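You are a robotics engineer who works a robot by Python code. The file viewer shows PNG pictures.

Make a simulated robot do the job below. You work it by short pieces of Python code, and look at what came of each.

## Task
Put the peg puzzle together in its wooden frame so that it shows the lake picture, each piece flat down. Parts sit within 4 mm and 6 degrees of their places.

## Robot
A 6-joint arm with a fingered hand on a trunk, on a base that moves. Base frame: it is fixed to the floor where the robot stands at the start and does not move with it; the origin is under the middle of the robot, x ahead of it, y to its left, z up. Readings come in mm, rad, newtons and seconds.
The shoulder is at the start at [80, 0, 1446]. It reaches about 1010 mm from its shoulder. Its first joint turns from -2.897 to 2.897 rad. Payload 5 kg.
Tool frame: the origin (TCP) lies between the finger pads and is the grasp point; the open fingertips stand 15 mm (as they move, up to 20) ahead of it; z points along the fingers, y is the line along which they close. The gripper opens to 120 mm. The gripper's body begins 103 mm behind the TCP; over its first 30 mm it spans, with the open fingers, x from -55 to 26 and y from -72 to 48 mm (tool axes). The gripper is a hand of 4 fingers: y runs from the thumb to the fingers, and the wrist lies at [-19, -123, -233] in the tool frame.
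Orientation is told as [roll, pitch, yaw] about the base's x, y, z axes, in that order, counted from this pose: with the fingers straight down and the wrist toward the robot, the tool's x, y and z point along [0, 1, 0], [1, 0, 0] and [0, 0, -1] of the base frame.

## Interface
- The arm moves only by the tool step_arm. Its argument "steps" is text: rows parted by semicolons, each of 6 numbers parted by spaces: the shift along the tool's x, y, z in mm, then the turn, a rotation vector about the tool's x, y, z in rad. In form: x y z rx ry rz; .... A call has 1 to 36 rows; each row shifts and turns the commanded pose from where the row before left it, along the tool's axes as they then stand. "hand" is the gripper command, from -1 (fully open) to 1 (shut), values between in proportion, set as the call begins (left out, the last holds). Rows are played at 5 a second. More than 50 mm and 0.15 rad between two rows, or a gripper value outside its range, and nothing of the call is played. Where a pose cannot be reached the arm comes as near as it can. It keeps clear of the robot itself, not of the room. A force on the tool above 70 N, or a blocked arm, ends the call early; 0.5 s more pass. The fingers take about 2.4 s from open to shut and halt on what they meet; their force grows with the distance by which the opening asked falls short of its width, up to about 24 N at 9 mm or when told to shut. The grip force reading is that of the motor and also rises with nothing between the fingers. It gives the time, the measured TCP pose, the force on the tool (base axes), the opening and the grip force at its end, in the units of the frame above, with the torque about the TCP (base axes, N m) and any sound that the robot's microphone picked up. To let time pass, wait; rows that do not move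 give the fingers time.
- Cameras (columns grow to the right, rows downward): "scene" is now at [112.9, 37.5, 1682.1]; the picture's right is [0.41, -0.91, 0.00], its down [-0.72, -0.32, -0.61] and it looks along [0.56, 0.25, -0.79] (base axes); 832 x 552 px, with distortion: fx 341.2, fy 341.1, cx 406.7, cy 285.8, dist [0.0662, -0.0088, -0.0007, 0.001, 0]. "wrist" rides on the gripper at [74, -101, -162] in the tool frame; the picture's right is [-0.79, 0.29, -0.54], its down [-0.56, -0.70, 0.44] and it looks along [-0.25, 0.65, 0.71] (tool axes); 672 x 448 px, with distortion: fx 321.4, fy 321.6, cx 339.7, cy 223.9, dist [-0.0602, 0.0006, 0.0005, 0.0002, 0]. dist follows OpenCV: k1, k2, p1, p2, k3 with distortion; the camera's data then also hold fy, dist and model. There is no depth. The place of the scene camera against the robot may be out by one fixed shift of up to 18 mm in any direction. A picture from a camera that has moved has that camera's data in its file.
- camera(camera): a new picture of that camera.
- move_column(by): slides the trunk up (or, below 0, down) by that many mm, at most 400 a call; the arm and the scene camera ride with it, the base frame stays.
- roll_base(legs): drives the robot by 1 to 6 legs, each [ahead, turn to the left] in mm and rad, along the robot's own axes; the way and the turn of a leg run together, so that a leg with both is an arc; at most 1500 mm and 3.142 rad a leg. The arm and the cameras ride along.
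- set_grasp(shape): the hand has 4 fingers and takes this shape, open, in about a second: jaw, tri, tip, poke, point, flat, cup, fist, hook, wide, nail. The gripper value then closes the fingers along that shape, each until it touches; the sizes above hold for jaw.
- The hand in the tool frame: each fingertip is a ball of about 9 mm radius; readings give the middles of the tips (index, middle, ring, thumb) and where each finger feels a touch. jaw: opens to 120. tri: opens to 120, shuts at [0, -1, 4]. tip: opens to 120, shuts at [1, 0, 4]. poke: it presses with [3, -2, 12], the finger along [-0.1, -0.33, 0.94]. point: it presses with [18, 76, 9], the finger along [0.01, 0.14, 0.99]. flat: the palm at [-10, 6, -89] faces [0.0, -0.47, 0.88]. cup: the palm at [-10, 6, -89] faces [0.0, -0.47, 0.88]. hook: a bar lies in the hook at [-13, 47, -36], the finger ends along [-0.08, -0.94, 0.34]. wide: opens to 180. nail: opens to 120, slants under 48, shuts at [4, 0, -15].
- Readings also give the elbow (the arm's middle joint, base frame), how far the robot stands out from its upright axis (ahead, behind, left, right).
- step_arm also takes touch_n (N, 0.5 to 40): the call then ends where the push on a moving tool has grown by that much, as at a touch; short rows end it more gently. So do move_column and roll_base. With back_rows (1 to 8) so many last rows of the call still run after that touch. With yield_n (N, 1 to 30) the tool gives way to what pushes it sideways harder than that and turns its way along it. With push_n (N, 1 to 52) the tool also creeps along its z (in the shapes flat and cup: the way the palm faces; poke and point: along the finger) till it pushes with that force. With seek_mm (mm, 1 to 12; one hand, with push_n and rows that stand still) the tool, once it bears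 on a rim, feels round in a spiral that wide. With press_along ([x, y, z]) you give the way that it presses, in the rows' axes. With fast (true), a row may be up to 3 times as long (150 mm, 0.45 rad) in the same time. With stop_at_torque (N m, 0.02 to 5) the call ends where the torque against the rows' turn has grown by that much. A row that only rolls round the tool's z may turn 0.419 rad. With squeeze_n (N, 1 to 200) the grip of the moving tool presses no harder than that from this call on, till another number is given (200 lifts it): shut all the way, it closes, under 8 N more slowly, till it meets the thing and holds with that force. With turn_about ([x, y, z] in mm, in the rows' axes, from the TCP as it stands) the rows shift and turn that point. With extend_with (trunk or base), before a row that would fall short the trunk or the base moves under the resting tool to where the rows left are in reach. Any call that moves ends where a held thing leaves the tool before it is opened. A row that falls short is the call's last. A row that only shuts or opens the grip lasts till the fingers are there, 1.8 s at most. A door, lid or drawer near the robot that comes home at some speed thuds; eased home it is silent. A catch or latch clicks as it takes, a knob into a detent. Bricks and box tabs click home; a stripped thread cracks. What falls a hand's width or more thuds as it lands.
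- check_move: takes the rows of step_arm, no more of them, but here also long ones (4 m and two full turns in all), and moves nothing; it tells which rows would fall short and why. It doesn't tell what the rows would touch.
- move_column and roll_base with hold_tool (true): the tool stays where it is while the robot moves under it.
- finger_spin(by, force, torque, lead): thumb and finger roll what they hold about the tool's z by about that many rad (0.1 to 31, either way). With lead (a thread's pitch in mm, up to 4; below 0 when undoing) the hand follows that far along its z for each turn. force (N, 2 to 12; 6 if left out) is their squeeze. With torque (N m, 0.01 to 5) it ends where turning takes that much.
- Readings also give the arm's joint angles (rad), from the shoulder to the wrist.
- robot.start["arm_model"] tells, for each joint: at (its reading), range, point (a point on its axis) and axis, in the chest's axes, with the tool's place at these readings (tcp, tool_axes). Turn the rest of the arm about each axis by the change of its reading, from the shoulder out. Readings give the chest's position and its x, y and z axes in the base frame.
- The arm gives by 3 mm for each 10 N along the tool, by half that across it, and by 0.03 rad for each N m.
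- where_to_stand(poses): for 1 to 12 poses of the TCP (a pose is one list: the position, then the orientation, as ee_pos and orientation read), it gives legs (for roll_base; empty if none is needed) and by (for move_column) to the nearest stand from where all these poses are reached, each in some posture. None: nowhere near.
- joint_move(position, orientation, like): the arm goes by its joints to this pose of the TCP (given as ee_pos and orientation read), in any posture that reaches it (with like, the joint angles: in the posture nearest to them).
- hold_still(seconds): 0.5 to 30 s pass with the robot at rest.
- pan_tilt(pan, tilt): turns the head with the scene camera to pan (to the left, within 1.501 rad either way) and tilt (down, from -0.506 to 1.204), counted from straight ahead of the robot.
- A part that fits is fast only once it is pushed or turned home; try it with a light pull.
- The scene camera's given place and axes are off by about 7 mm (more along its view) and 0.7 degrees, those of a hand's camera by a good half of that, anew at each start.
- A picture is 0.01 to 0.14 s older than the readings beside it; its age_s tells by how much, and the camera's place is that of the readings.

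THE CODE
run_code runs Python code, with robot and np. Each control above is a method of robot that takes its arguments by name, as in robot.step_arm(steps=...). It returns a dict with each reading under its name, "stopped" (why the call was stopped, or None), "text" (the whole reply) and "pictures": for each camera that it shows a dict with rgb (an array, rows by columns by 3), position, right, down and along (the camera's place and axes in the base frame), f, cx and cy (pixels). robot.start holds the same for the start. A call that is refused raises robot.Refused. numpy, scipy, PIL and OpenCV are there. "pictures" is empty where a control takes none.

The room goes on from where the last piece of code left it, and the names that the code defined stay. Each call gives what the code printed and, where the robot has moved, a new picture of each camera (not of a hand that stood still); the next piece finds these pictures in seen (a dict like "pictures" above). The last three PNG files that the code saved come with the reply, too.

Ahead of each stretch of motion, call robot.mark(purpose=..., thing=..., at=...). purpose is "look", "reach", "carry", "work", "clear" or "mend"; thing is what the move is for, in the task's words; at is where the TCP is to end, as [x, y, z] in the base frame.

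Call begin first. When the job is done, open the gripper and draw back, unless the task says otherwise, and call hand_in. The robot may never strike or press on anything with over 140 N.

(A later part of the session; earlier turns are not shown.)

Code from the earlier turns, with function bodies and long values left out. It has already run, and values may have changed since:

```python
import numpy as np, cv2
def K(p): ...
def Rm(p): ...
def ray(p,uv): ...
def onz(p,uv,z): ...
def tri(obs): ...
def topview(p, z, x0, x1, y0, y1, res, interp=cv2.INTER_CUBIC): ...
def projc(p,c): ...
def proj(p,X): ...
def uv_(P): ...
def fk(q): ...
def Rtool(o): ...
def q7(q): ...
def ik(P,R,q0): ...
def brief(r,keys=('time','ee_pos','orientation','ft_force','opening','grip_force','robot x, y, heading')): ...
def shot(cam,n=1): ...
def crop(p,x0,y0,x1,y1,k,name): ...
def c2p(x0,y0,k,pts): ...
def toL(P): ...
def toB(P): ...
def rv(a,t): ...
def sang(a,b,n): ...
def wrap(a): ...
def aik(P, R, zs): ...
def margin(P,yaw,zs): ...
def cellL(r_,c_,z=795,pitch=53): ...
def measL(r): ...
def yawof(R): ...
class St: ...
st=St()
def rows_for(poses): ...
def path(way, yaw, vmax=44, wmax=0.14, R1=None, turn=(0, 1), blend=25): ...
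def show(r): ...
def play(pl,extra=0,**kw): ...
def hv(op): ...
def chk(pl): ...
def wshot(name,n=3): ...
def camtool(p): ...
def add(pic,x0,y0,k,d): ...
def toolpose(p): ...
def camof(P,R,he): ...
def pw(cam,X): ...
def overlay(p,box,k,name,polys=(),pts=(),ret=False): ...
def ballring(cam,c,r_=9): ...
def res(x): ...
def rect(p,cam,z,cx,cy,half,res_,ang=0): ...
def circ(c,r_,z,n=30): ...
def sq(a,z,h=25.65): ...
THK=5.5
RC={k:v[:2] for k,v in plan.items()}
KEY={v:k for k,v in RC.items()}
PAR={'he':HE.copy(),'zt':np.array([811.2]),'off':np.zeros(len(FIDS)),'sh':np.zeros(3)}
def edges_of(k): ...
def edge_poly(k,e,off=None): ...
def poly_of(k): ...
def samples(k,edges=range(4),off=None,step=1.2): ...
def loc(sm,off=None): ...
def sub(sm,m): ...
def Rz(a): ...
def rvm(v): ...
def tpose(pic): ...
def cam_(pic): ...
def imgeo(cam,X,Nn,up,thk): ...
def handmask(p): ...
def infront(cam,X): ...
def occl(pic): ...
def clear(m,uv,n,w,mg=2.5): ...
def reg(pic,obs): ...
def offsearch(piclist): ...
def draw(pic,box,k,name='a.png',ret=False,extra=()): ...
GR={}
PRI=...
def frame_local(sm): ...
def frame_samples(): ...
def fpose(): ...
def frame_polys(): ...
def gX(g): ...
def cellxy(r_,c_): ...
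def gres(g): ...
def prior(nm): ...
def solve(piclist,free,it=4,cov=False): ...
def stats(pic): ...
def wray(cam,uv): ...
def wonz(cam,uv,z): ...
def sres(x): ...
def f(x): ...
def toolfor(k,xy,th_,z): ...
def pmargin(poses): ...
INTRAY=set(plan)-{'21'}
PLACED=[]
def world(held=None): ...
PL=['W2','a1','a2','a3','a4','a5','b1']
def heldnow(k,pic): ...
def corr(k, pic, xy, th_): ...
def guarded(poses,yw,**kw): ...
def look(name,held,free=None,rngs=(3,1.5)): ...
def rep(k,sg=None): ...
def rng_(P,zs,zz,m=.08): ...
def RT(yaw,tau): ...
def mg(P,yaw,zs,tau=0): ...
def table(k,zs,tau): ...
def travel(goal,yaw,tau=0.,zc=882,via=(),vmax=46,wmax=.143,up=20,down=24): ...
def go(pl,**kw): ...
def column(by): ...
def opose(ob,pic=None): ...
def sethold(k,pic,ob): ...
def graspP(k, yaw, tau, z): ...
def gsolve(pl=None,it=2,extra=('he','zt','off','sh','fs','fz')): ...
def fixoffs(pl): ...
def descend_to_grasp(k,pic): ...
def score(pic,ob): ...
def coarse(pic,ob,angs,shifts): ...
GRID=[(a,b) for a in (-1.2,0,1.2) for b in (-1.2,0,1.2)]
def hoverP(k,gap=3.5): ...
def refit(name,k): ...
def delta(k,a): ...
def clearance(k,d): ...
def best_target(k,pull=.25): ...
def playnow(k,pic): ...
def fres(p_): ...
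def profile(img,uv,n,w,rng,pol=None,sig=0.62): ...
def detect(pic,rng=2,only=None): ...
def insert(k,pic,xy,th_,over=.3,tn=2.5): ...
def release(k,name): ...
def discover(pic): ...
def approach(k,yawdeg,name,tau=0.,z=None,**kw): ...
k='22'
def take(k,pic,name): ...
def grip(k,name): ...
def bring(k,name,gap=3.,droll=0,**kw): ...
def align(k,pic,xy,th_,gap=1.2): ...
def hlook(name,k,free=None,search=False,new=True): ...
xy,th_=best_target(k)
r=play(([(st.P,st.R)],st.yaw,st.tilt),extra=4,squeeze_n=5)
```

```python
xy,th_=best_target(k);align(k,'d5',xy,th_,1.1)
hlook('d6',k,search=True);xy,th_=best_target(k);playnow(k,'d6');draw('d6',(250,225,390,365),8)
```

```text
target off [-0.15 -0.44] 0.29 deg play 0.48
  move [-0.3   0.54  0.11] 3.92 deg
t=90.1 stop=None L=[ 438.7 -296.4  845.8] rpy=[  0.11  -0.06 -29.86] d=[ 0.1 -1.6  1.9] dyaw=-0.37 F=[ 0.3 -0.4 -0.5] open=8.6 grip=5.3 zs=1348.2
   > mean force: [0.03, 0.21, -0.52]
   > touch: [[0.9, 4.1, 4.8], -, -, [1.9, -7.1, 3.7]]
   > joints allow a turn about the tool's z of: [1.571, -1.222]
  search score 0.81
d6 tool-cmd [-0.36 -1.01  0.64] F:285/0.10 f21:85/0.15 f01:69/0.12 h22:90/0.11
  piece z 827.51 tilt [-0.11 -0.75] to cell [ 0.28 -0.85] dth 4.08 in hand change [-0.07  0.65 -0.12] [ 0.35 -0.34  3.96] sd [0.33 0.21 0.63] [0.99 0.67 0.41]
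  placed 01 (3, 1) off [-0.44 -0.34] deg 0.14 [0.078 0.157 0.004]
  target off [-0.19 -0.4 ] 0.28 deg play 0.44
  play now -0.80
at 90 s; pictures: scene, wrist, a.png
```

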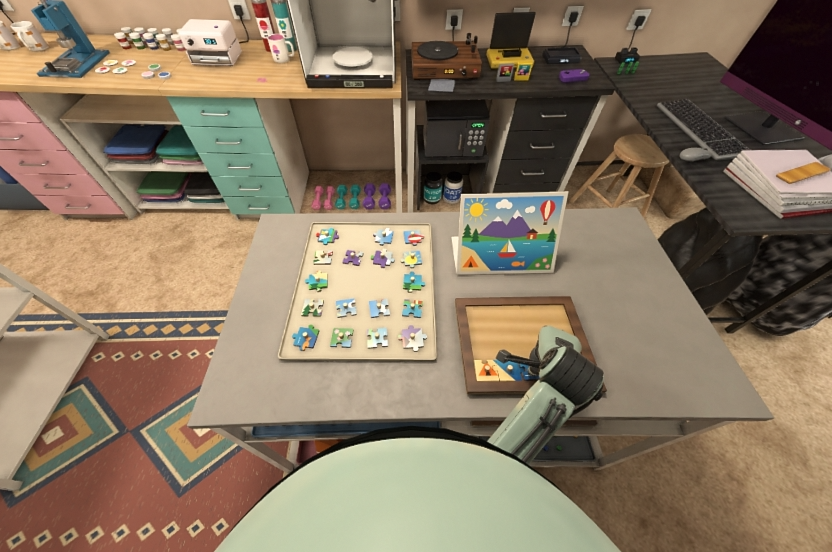

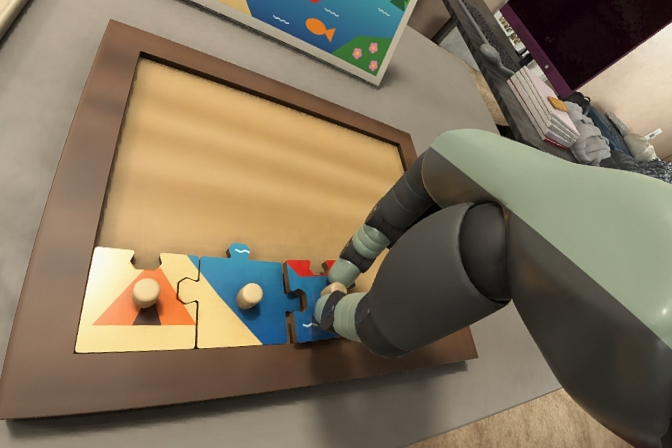

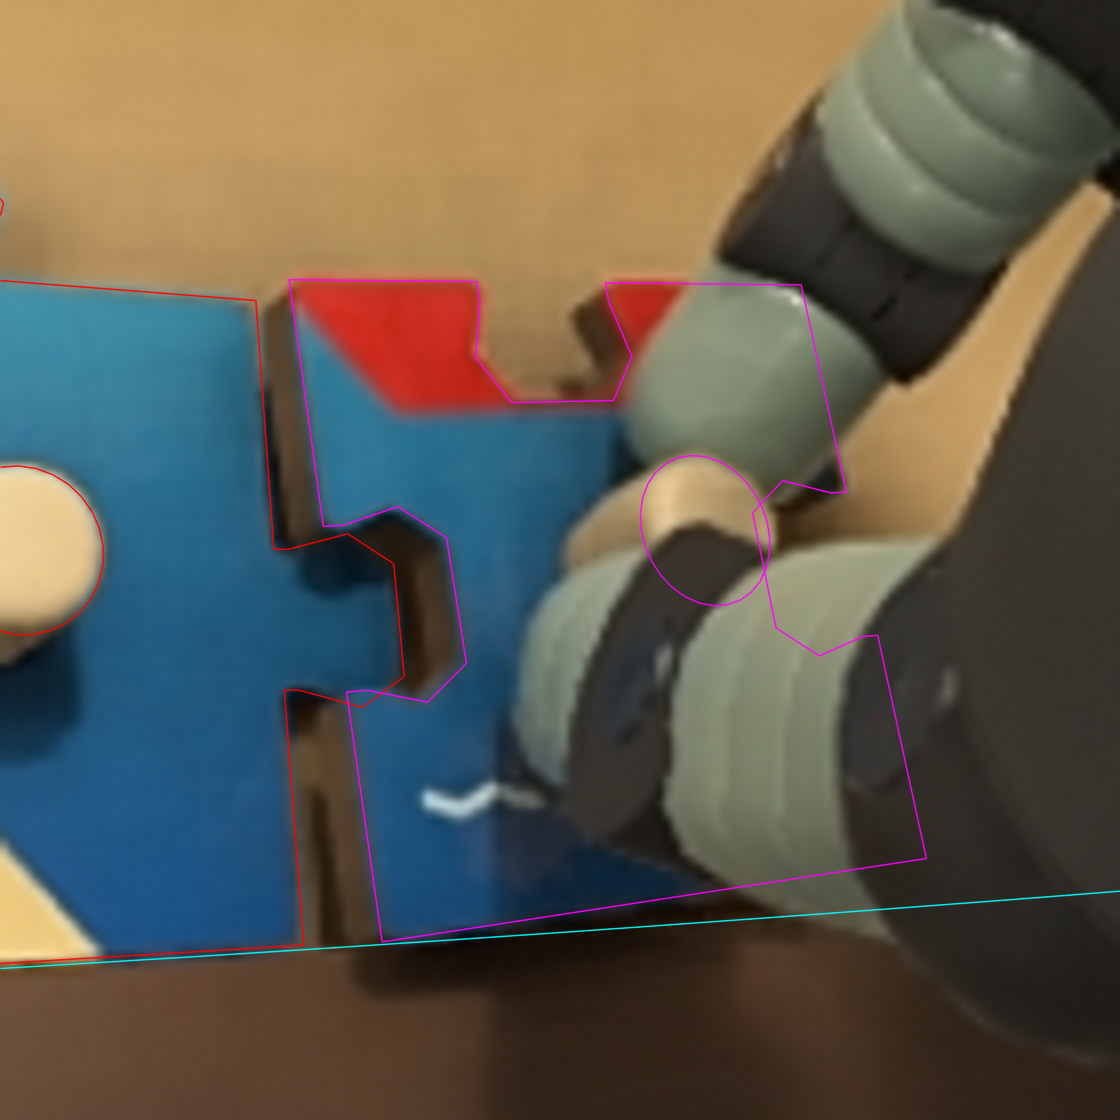

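```python
def quick(name,k):
    wshot(name,1);reg(name,world(k));ob='h'+k
    coarse(name,ob,np.arange(-24,24.1,2),[(0,0)]);PRI[ob][0][5]=PAR[ob][5]
    for rng in (3,1.5): detect(name,rng);solve([name],['c'+name,ob],it=2)
    print(name,st.last['time'],'in hand',PAR[ob][:3].round(2),np.degrees(PAR[ob][3:]).round(2),'tool-cmd',(tpose(name)[0]-st.P).round(2),st.last['fingertips'][0],st.last['fingertips'][3],st.last['opening'],st.last['grip_force'])
for i,t in enumerate((.5,.7,.5)):
    st.last=robot.hold_still(seconds=t);quick(f'q{i}',k)
```

```text
q0 90.6 in hand [ -1.79   1.72 -17.01] [ 0.26 -0.44 34.3 ] tool-cmd [-0.42 -1.07  0.59] [1.9, 10.2, 5.7] [1.0, -15.2, 2.7] 8.6 5.3
q1 91.3 in hand [ -2.03   0.88 -16.65] [-0.13  0.69 43.24] tool-cmd [-0.43 -1.07  0.59] [1.9, 10.2, 5.7] [-0.2, -15.0, 2.0] 8.9 4.3
q2 91.8 in hand [ -1.98   0.76 -16.75] [-0.19  0.74 44.62] tool-cmd [-0.44 -1.06  0.62] [1.9, 10.2, 5.7] [-0.2, -15.0, 2.0] 8.9 5.3
at 92 s; pictures: scene, wrist
```

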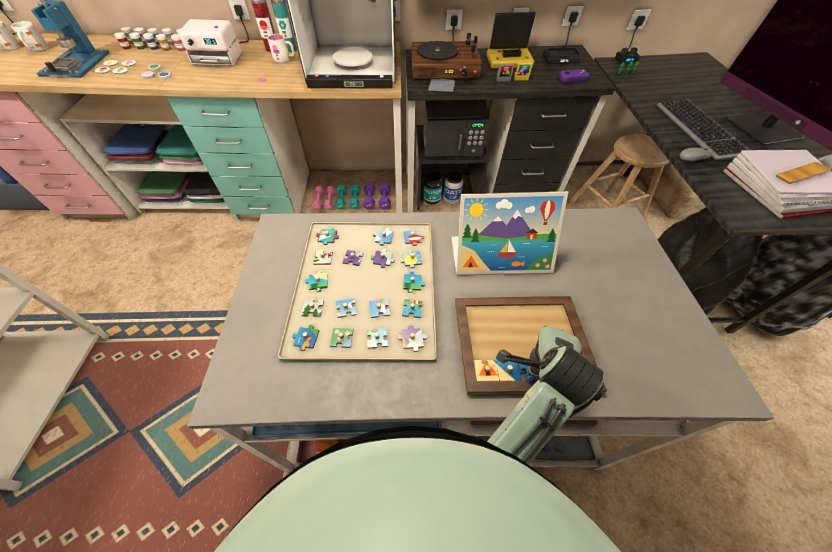

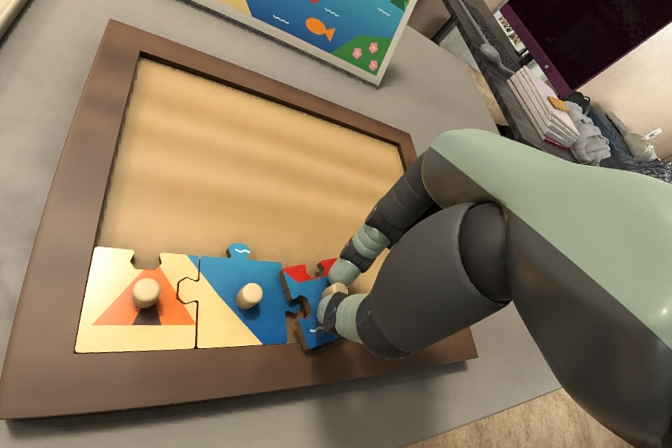

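```python
for i in range(3,11):
    st.last=robot.hold_still(seconds=.5);quick(f'q{i}',k)
```

```text
q3 92.3 in hand [ -1.99   0.77 -16.71] [-0.24  0.72 44.67] tool-cmd [-0.41 -1.07  0.63] [1.9, 10.2, 5.7] [-0.2, -15.0, 2.0] 8.9 5.1
q4 92.8 in hand [ -1.98   0.76 -16.71] [-0.26  0.73 44.69] tool-cmd [-0.41 -1.06  0.6 ] [1.9, 10.2, 5.7] [-0.2, -15.0, 2.0] 8.9 5.0
q5 93.4 in hand [ -1.98   0.77 -16.72] [-0.23  0.73 44.7 ] tool-cmd [-0.41 -1.06  0.61] [1.9, 10.2, 5.7] [-0.2, -15.0, 2.0] 8.9 5.3
q6 93.9 in hand [ -1.86   1.24 -16.74] [-0.38 -0.28 42.03] tool-cmd [-0.42 -1.07  0.61] [1.9, 10.2, 5.7] [-0.5, -14.9, 4.6] 8.0 5.1
q7 94.4 in hand [ -1.89   1.26 -16.67] [-0.28 -0.36 42.04] tool-cmd [-0.42 -1.06  0.6 ] [1.9, 10.2, 5.7] [-0.5, -14.9, 4.6] 8.0 4.9
q8 94.9 in hand [ -1.89   1.26 -16.68] [-0.31 -0.34 42.02] tool-cmd [-0.43 -1.07  0.62] [1.9, 10.2, 5.7] [-0.5, -14.9, 4.6] 8.0 5.0
q9 95.4 in hand [ -1.89   1.26 -16.68] [-0.29 -0.35 42.03] tool-cmd [-0.42 -1.07  0.62] [1.9, 10.2, 5.7] [-0.5, -14.9, 4.6] 8.0 4.8
q10 95.9 in hand [ -1.88   1.26 -16.67] [-0.31 -0.35 42.04] tool-cmd [-0.42 -1.07  0.61] [1.9, 10.2, 5.7] [-0.5, -14.9, 4.6] 8.0 5.0
at 96 s; pictures: scene, wrist
```

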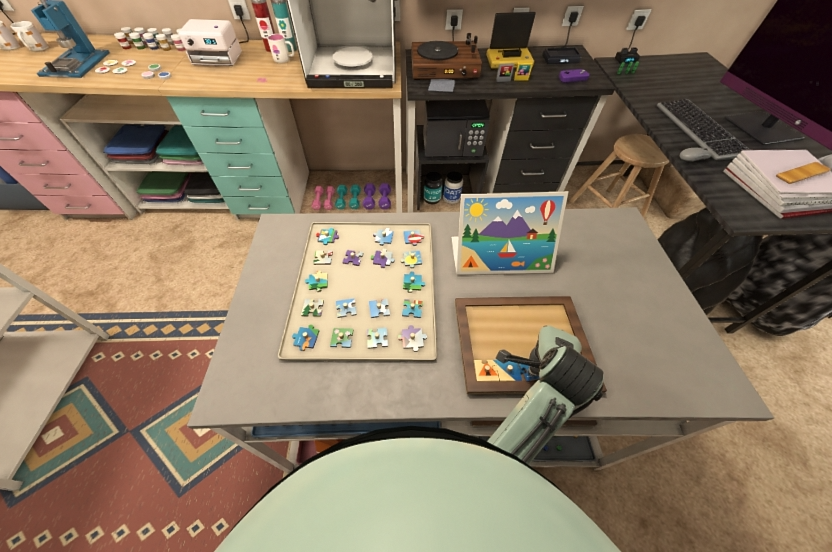

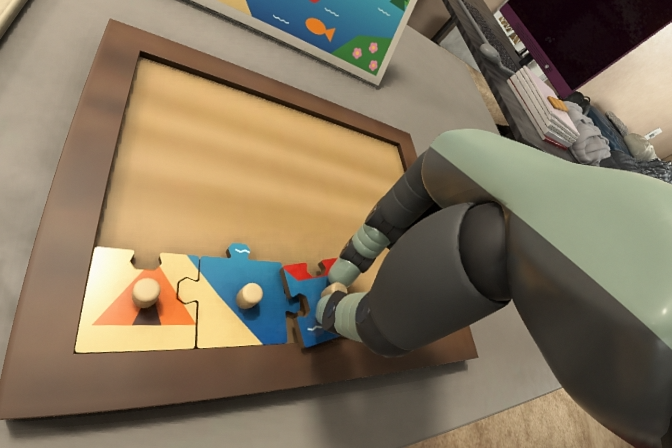

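```python
def insert(k,pic,xy,th_,over=.3,tn=4.5):
    Pc,yw=corr(k,pic,xy,th_);P,e=heldnow(k,pic);dz=P[2]-PAR['fz'][1];Rn=RT(yw,st.tilt[1])
    print('  move',(Pc-st.P).round(2),'%.2f deg'%np.degrees(yw-st.yaw),'down %.1f'%dz)
    gap=max(dz-THK,0);zs=[max(gap-.9,0),gap-.1,gap+.8];z=zs[-1]
    n=int(np.ceil((dz+over-z)/1.4));zs+=list(z+(dz+over-z)*np.arange(1,n+1)/n)
    poses=[(Pc-[0,0,z],Rn) for z in zs];poses+=[poses[-1]]*3
    d0=tpose(pic)[0]-st.P;r=guarded(poses,yw,touch_n=tn);st.d0=d0;return r
def seat_check(name,k):
    hlook(name,k,search=bool(st.last['stopped']))
    if st.last['stopped']: st.P[2]=tpose(name)[0][2]-st.d0[2]
    P,e=heldnow(k,name);return P[2]-PAR['fz'][1]
def err(k,pic,xy,th_):
    P,e=heldnow(k,pic);return np.linalg.norm(P[:2]-xy),abs(np.degrees(wrap(e[2]-th_)))
PRI['h22'][0][:]=PAR['h22'];PRI['h22'][0][2]=-16.87;PRI['h22'][1][:]=[.7,1,.3,.02,.015,.05]
hlook('d7',k);xy,th_=best_target(k);align(k,'d7',xy,th_,1.2)
hlook('d8',k,search=True);xy,th_=best_target(k);playnow(k,'d8');e_=err(k,'d8',xy,th_);print(e_)
last='d8'
if e_[0]<1 and e_[1]<1.2:
    insert(k,'d8',xy,th_);print('above seat',seat_check('d9',k));last='d9'
draw(last,(200,215,400,415),6)
```

```text
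d7 tool-cmd [-0.43 -1.06  0.58] F:286/0.11 f21:85/0.16 f01:74/0.11 h22:95/0.07
  piece z 827.64 tilt [-0.52 -0.33] to cell [-0.08 -1.31] dth 11.81 in hand change [ 0.05 -0.03  0.06] [ 0.09 -0.06  0.03] sd [0.19 0.15 0.27] [0.75 0.53 0.31]
  placed 01 (3, 1) off [-0.44 -0.27] deg 0.07 [0.077 0.143 0.003]
  target off [-0.22 -0.34] 0.28 deg play 0.42
  move [-0.54  0.82 -0.94] -11.53 deg
t=97.6 stop=None L=[ 436.9 -294.5  843.6] rpy=[  0.17  -0.17 -40.75] d=[-1.2 -0.4  0.7] dyaw=0.27 F=[-0.7  0.4  0.1] open=8.0 grip=4.8 zs=1348.2
   > mean force: [0.01, -0.11, -0.14]
   > touch: [[1.9, 4.2, 4.8], -, -, [-0.3, -7.0, 4.4]]
   > joints allow a turn about the tool's z of: [1.396, -1.396]
  search score 0.81
d8 tool-cmd [-0.93 -1.    0.38] F:348/0.12 f21:85/0.15 f01:57/0.06 h22:94/0.06
  piece z 826.49 tilt [-0.44 -0.36] to cell [-0.7  -0.26] dth 0.85 in hand change [ 0.07 -0.02  0.05] [ 0.06 -0.08  0.01] sd [0.19 0.15 0.27] [0.75 0.53 0.31]
  placed 01 (3, 1) off [-0.43 -0.45] deg 0.23 [0.069 0.192 0.004]
  target off [-0.15 -0.49] 0.29 deg play 0.48
  play now -0.33
(np.float64(0.6000686119108708), np.float64(0.5658112918519886))
  move [ 0.53 -0.23  0.  ] -0.57 deg down 6.5
t=99.8 stop=None L=[ 438.2 -295.7  837. ] rpy=[  0.23  -0.11 -41.55] d=[-0.5 -1.5  0.9] dyaw=0.04 F=[-0.6 -0.1  0.4] open=6.6 grip=5.0 zs=1348.2
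   > mean force: [0.57, 0.03, 0.48]
   > touch: [[1.7, 5.5, 5.3], -, -, [-0.1, -6.0, 3.9]]
   > joints allow a turn about the tool's z of: [1.396, -1.571]
d9 tool-cmd [-0.59 -0.51  0.79] F:344/0.12 f21:85/0.16 f01:56/0.04 h22:87/0.11
  piece z 820.03 tilt [0.01 0.69] to cell [ 0.5  -0.52] dth -0.32 in hand change [ 0.63 -0.22 -0.03] [-0.32  1.01 -0.36] sd [0.2  0.16 0.28] [0.79 0.54 0.35]
  placed 01 (3, 1) off [-0.14 -0.18] deg 0.40 [0.072 0.195 0.004]
above seat 0.034111915258904446
at 100 s; pictures: scene, wrist, a.png
```

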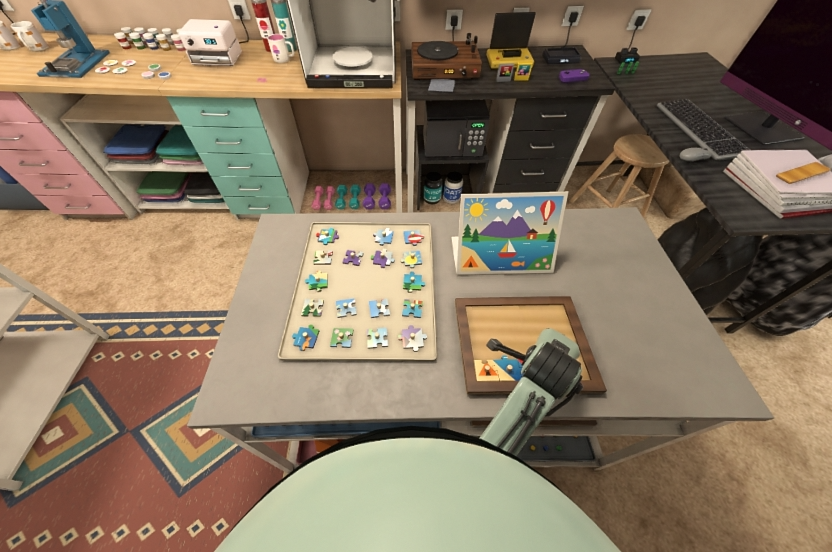

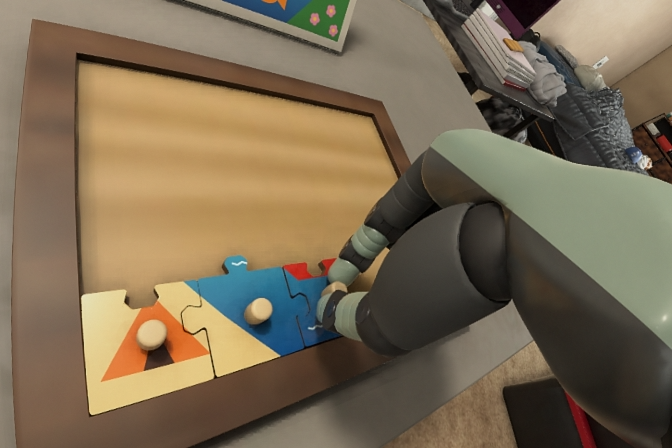

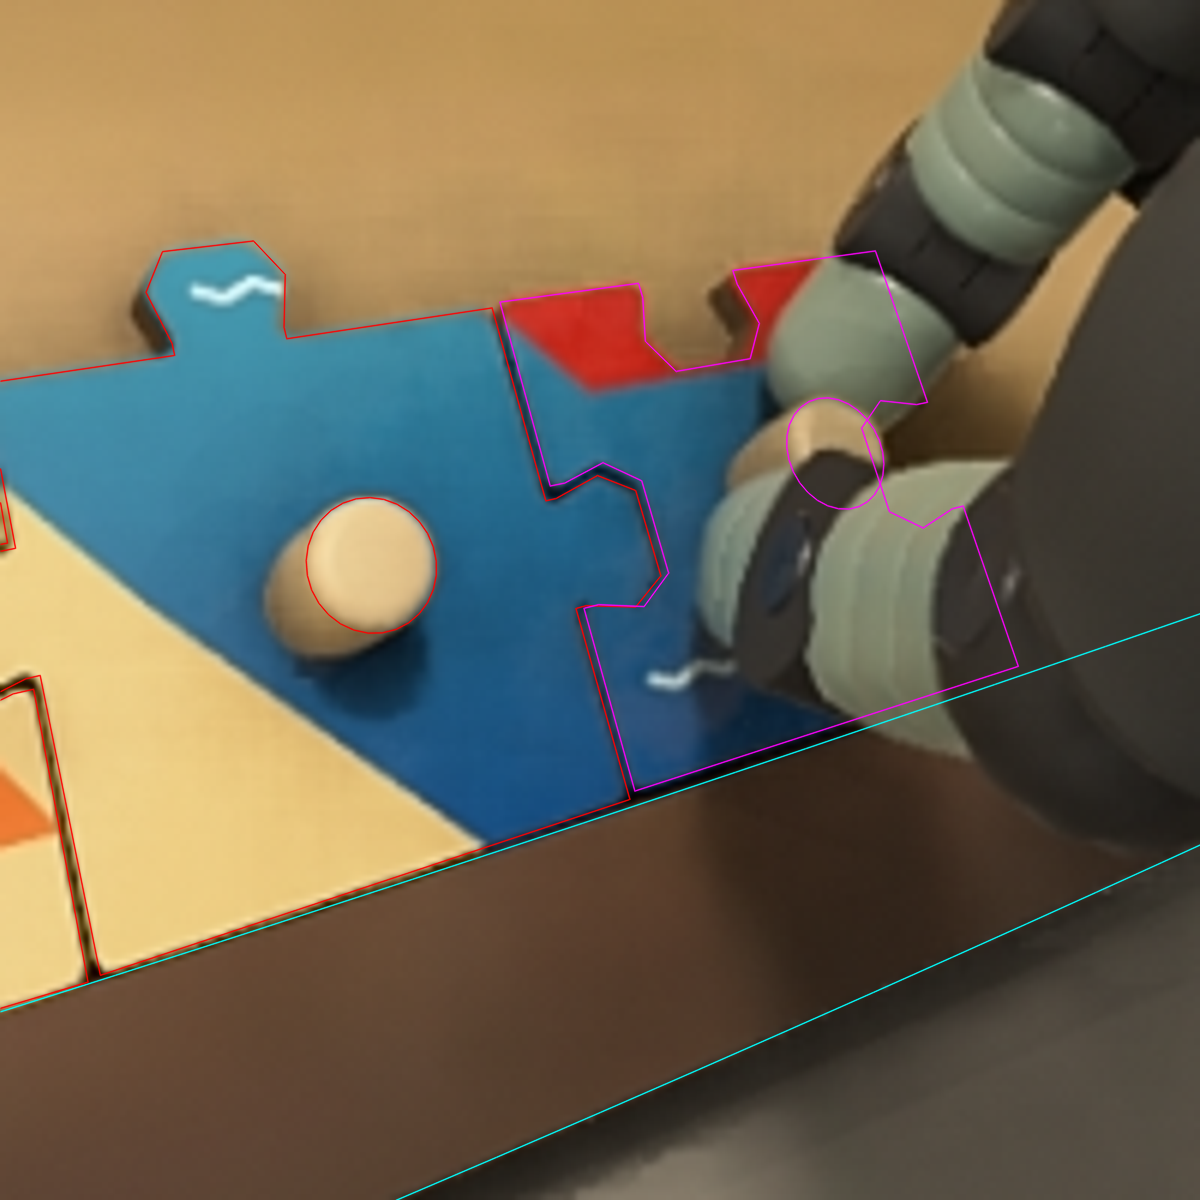

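```python
release('22','d10')
k='40';approach(k,35,'e1',zc=875);draw('e1',(100,100,500,448),3)
```

```text
t=101.5 stop=None L=[ 438.4 -295.9  836.8] rpy=[  0.23  -0.11 -41.55] d=[-0.3 -1.6  0.7] dyaw=0.04 F=[ 0.4  0.1 -0.2] open=23.6 grip=0.0 zs=1348.2
   > mean force: [-0.01, -0.18, 0.25]
   > joints allow a turn about the tool's z of: [1.396, -1.571]
d10 tool [ 438.17 -294.87  836.79] minus cmd [-0.49 -0.61  0.64] F:341/0.12 f21:85/0.15 f01:57/0.05 f22:30/0.16
  placed 22 (3, 2) off [ 0.39 -0.33] deg -0.27 [0.141 0.218 0.007]
  placed 01 (3, 1) off [-0.11 -0.07] deg 0.43 [0.071 0.19  0.004]
rows 18 margin 0.23 
t=105.6 stop=None L=[537.2 252.5 832.7] rpy=[ 0.11  0.   34.84] d=[ 0.6 -0.   1.1] dyaw=-0.16 F=[ 0.3  0.1 -0.5] open=23.5 grip=0.0 zs=1348.2
   > mean force: [-0.19, 0.17, -0.13]
   > joints allow a turn about the tool's z of: [1.571, -1.571]
e1 tool [536.88 251.38 832.25] minus cmd [ 0.28 -1.12  0.63] t13:29/0.16 t23:12/0.07 t31:59/0.09 t32:38/0.09 t40:63/0.13 t41:63/0.07
offset ('V', 3, 2) -0.5 0.8129587696151976
to go [-1.25  0.7  -5.52]
at 106 s; pictures: scene, wrist, a.png
```

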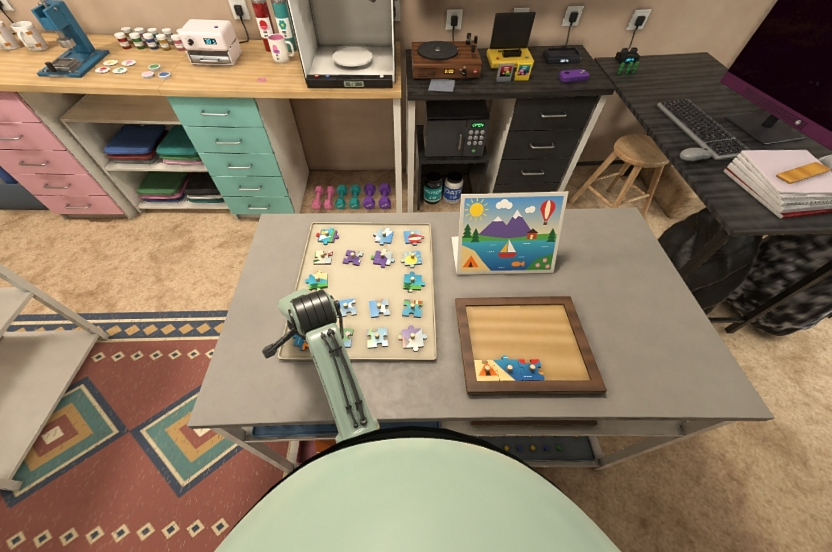

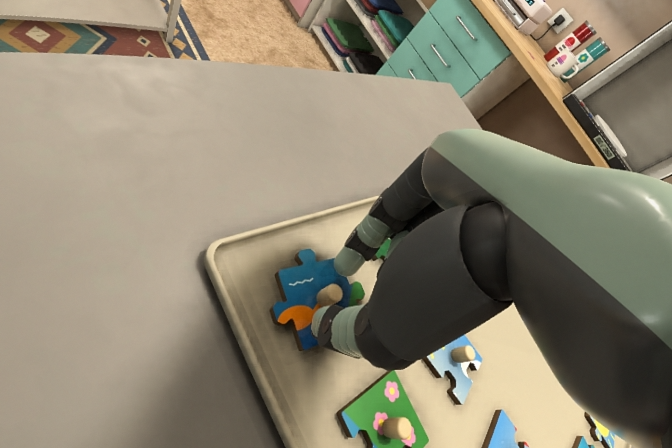

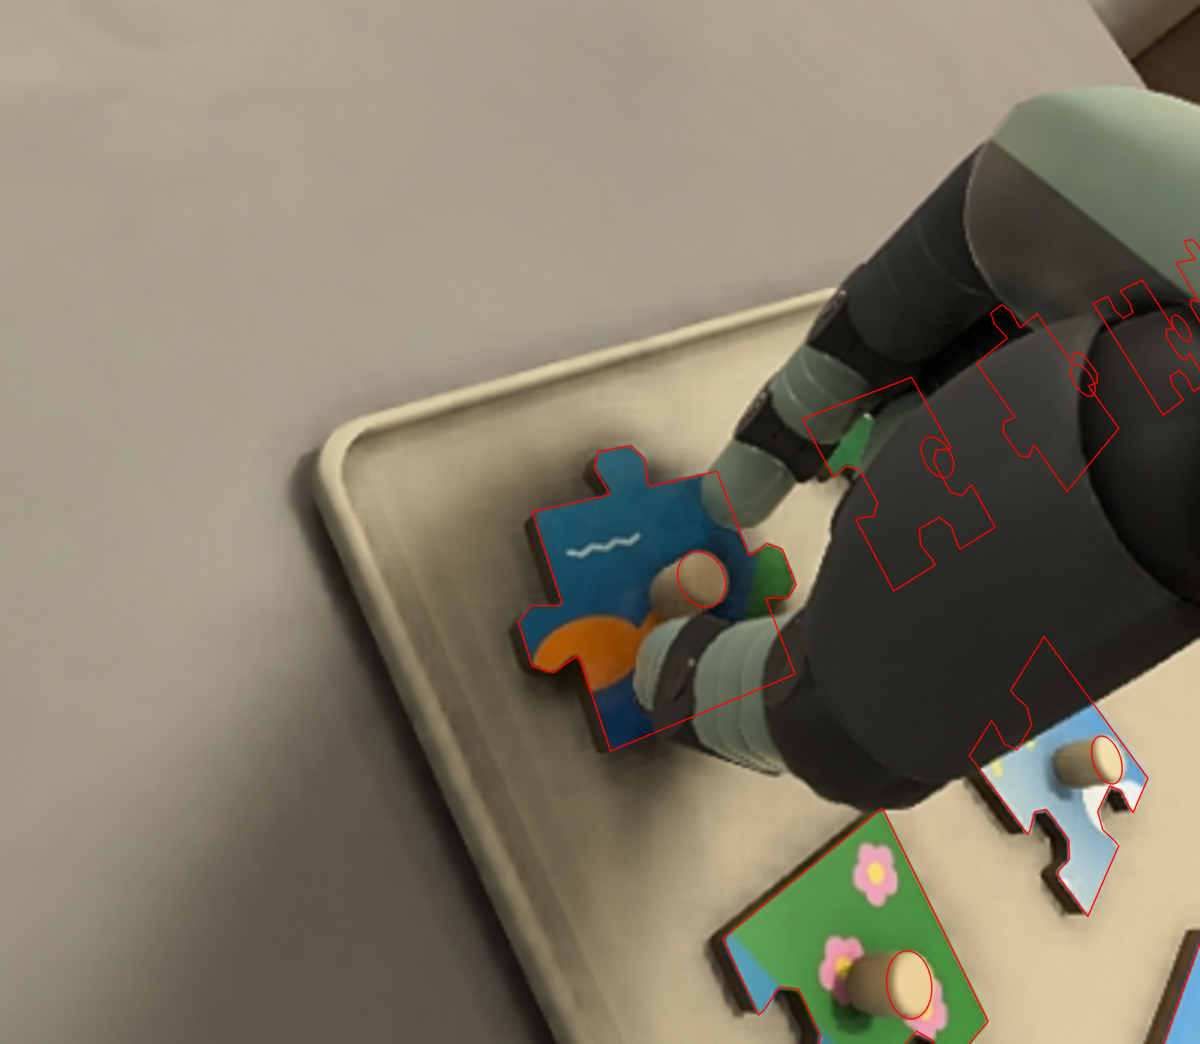

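```python
sg=gsolve();GZ=PAR['zt'][0]+15.7
GRIPKW=dict(hand=hv(8.5),squeeze_n=12)
def grip(k,name):
    play(([(st.P,st.R)],st.yaw,st.tilt),extra=2,**GRIPKW)
    INTRAY.discard(k);ob='t'+k+'b';PAR[ob]=PAR['t'+k].copy();PAR[ob][2]+=np.radians(2)
    wshot(name);reg(name,world()+[ob]);PL.append(name)
    oth=[o for o in world() if o!=ob];detect(name,3,oth);solve([name],['c'+name])
    coarse(name,ob,range(-18,19,2),[(0,0)]);s=coarse(name,ob,range(-3,4,1),GRID)
    for rng in (2.5,1.5):
        detect(name,rng);sg=solve([name],['c'+name,ob])
    print(name,'score %.2f'%s,stats(name),'| moved',(PAR[ob][:2]-PAR['t'+k][:2]).round(2),'%.1f deg'%np.degrees(PAR[ob][2]-PAR['t'+k][2]),'in hand',sethold(k,name,ob),'sd',sg['c'+name][:3],st.last['fingertips'][0],st.last['fingertips'][3])
    PRI['h'+k][1][:]=[.7,1,.25,.02,.015,.05]
    assert 6<st.last['opening']<14 and s>.55 and st.last['grip_force']>2.5
take(k,'e1','e2');xy,th_=bring(k,'e3');draw('e3',(200,215,400,415),6)
```

```text
he [-0.108 -1.813  2.213] [-0.007  0.365  0.368] +- [0.308 0.298 0.554] zt [810.858] F [ 515.355 -292.286    0.008] [104.166 129.801  24.454] [819.827 820.   ] [0.566 0.4  ]
corr [-1.36  0.73 -5.67]
t=106.3 stop=None L=[536.7 253.6 827.2] rpy=[ 0.11  0.   34.72] d=[1.5 0.4 1.2] dyaw=-0.28 F=[ 0.2 -0.2  0.4] open=23.6 grip=0.1 zs=1348.2
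   > joints allow a turn about the tool's z of: [1.571, -1.571]
t=108.4 stop=None L=[536.8 253.5 827.2] rpy=[ 0.11  0.   34.72] d=[1.6 0.2 1.2] dyaw=-0.28 F=[-0.4  0.7  0.5] open=9.4 grip=4.2 zs=1348.2
   > mean force: [0.07, -0.18, -0.05]
   > touch: [[0.4, 5.2, 5.1], -, -, [0.9, -5.4, 3.5]]
   > joints allow a turn about the tool's z of: [1.571, -1.571]
e2 score 0.80 t13:22/0.17 t23:12/0.10 t31:62/0.12 t32:37/0.07 t41:60/0.06 t40b:66/0.07 | moved [1.04 0.17] 2.0 deg in hand [ -1.153   0.232 -16.     -0.001   0.      0.83 ] sd [0.205 0.125 0.256] [3.5, 11.6, 5.1] [0.5, -14.7, 3.2]
rows 20 margin 0.23 
t=113.2 stop=None L=[ 438.4 -345.3  845.2] rpy=[  0.34  -0.11 -47.05] d=[-1.4 -0.2  1.1] dyaw=0.05 F=[ 0.1  0.3 -0.3] open=6.9 grip=0.8 zs=1347.0
   > mean force: [-0.04, 0.09, -0.24]
   > touch: [[-0.3, 5.1, 4.8], -, -, [-0.7, -6.4, 4.5]]
   > joints allow a turn about the tool's z of: [1.396, -1.571]
  search score 0.78
e3 tool-cmd [-1.44  0.07  0.83] F:268/0.13 f21:18/0.25 f01:58/0.09 f22:67/0.14 h40:89/0.12
  piece z 828.79 tilt [0.08 1.17] to cell [-0.88  0.96] dth -5.84 in hand change [-0.59 -0.27 -0.14] [-0.94  0.95 -5.95] sd [0.2  0.15 0.24] [0.73 0.47 0.27]
  placed 22 (3, 2) off [ 0.21 -0.03] deg -0.35 [0.089 0.172 0.004]
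  target off [ 0.02 -0.19] -0.12 deg play 0.52
  play now -2.87
at 113 s; pictures: scene, wrist, a.png
```

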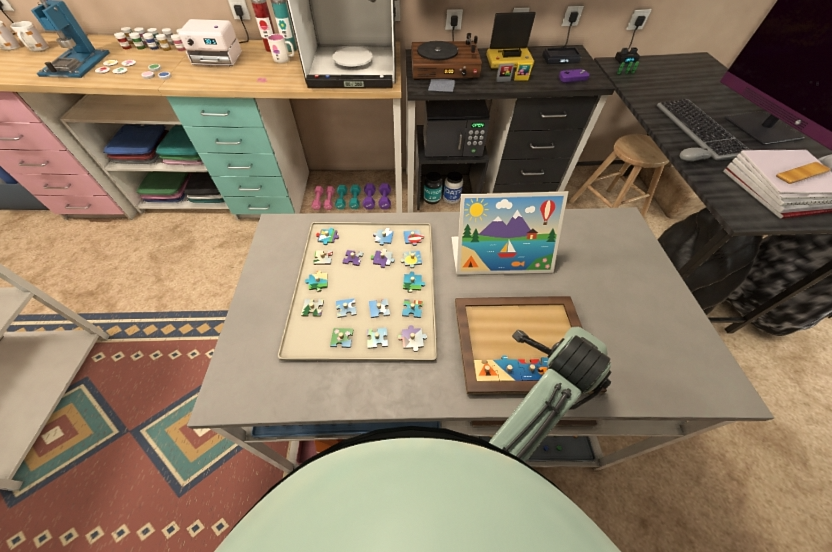

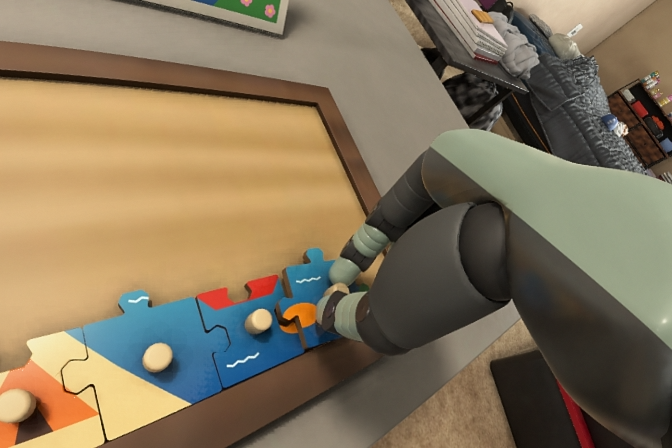

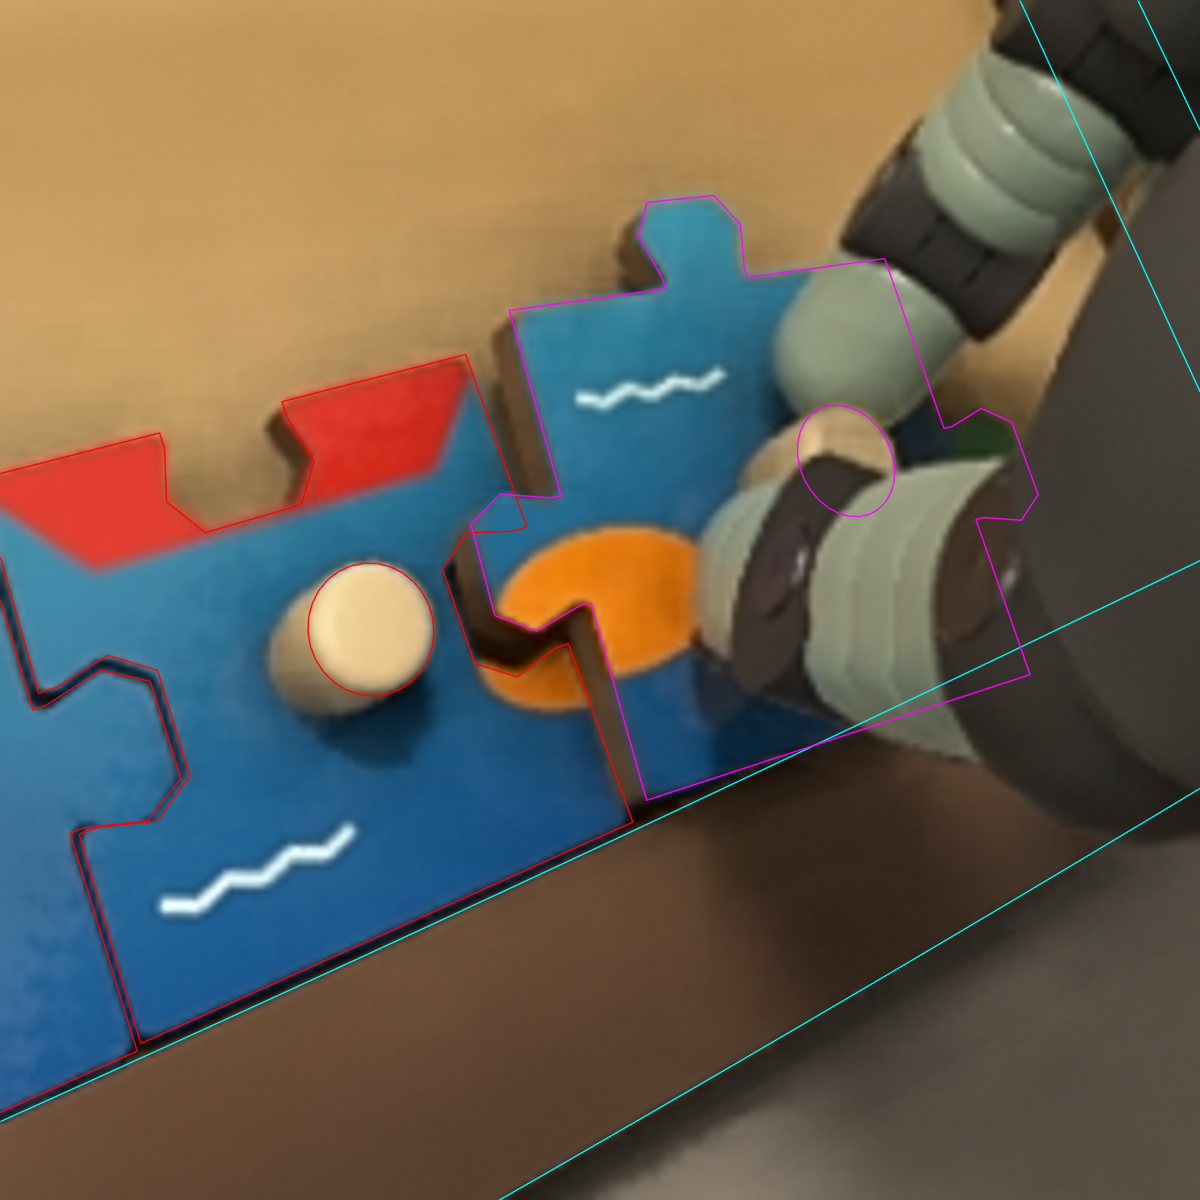

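```python
GRIPKW=dict(hand=1.0,squeeze_n=5)
def align(k,pic,xy,th_,gap=1.2,**kw):
    Pc,yw=corr(k,pic,xy,th_);P,e=heldnow(k,pic);Pc[2]=st.P[2]+(PAR['fz'][1]+THK+gap-P[2])
    print('  move',(Pc-st.P).round(2),'%.2f deg'%np.degrees(yw-st.yaw))
    n=int(max(1,np.ceil(np.linalg.norm(Pc-st.P)/2.5),np.ceil(abs(yw-st.yaw)/.07)))
    poses=[(st.P+(Pc-st.P)*i/n,RT(st.yaw+(yw-st.yaw)*i/n,st.tilt[1])) for i in range(1,n+1)]
    return play((poses,yw,st.tilt),extra=3,**kw)
CNT=[0]
def nm(): CNT[0]+=1;return f'p{CNT[0]}'
def settle_in(k,tries=2,**kw):
    # align from the last picture, check, and lower when the error is small
    pic=PL[-1];xy,th_=best_target(k)
    for i in range(tries+1):
        e_=err(k,pic,xy,th_);P,e=heldnow(k,pic);gap=P[2]-PAR['fz'][1]-THK
        if e_[0]<.9 and e_[1]<1.2 and (i>0 or gap<4):
            insert(k,pic,xy,th_);pic=nm();h=seat_check(pic,k);print('ABOVE SEAT %.2f'%h);draw(pic,(200,200,415,400),6);return h
        if i==tries: break
        align(k,pic,xy,th_,1.2,**kw);kw={};pic=nm();hlook(pic,k,search=True);xy,th_=best_target(k);playnow(k,pic)
    print('NOT LOWERED');draw(pic,(200,200,415,400),6)
h=settle_in(k,**GRIPKW)
```

```text
target off [ 0.02 -0.19] -0.12 deg play 0.52
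  move [ 1.02 -1.03 -2.09] 5.73 deg
t=114.3 stop=None L=[ 440.6 -346.6  842.4] rpy=[  0.17  -0.06 -41.26] d=[-0.1 -0.4  0.4] dyaw=0.11 F=[ 0.9  0.  -0.7] open=4.6 grip=3.1 zs=1347.0
   > mean force: [-0.16, -0.12, -0.12]
   > touch: [[1.2, 4.7, 5.4], -, -, [-0.6, -5.7, 5.3]]
   > joints allow a turn about the tool's z of: [1.396, -1.571]
  search score 0.82
p1 tool-cmd [-1.57 -0.08  0.86] F:278/0.10 f21:33/0.14 f01:58/0.07 f22:65/0.18 h40:92/0.12
  piece z 826.66 tilt [0.25 2.01] to cell [-0.25 -0.3 ] dth 2.17 in hand change [-0.72 -0.32 -0.2 ] [-1.41  1.68  2.27] sd [0.2  0.15 0.23] [0.72 0.48 0.27]
  placed 22 (3, 2) off [ 0.21 -0.01] deg -0.42 [0.094 0.163 0.004]
  target off [-0.01 -0.19] -0.10 deg play 0.52
  play now -1.06
  move [0.19 0.06 0.04] -2.27 deg
t=115.2 stop=None L=[ 440.5 -347.   842.1] rpy=[  0.29   0.06 -43.67] d=[-0.5 -0.8  0.1] dyaw=-0.02 F=[ 0.  -0.6  0. ] open=4.6 grip=2.9 zs=1347.0
   > mean force: [-0.14, 0.28, 0.19]
   > touch: [[1.0, 5.5, 4.9], -, -, [0.6, -5.9, 4.6]]
   > joints allow a turn about the tool's z of: [1.396, -1.571]
  search score 0.83
p2 tool-cmd [-1.97 -0.6   0.51] F:272/0.11 f21:24/0.18 f01:58/0.08 f22:62/0.14 h40:91/0.10
  piece z 826.38 tilt [0.4  1.92] to cell [-0.45 -0.66] dth -0.09 in hand change [-0.77 -0.33 -0.18] [-1.28  1.68  0.04] sd [0.2  0.15 0.23] [0.72 0.48 0.27]
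  placed 22 (3, 2) off [ 0.2 -0. ] deg -0.45 [0.093 0.173 0.004]
  target off [-0.02 -0.18] -0.09 deg play 0.51
  play now -0.02
  move [0.43 0.47 0.  ] 0.00 deg down 6.4
t=117.4 stop=None L=[ 440.7 -346.2  836.7] rpy=[  0.29  -0.06 -43.67] d=[-0.6 -0.5  1.3] dyaw=-0.03 F=[-0.5  0.4  0.4] open=4.6 grip=3.0 zs=1347.0
   > mean force: [0.0, -0.12, 1.74]
   > touch: [[1.0, 4.7, 6.3], -, -, [-0.5, -6.1, 4.2]]
   > joints allow a turn about the tool's z of: [1.396, -1.571]
p3 tool-cmd [-1.48 -0.16  1.41] F:265/0.11 f21:23/0.20 f01:58/0.08 f22:54/0.18 h40:86/0.09
  piece z 820.68 tilt [0.25 0.53] to cell [ 0.81 -0.13] dth -0.00 in hand change [-0.28 -0.37 -0.09] [-0.4   0.63  0.09] sd [0.2  0.15 0.23] [0.76 0.51 0.31]
  placed 22 (3, 2) off [ 0.33 -0.01] deg -0.25 [0.101 0.199 0.005]
ABOVE SEAT 0.68
at 117 s; pictures: scene, wrist, a.png
```

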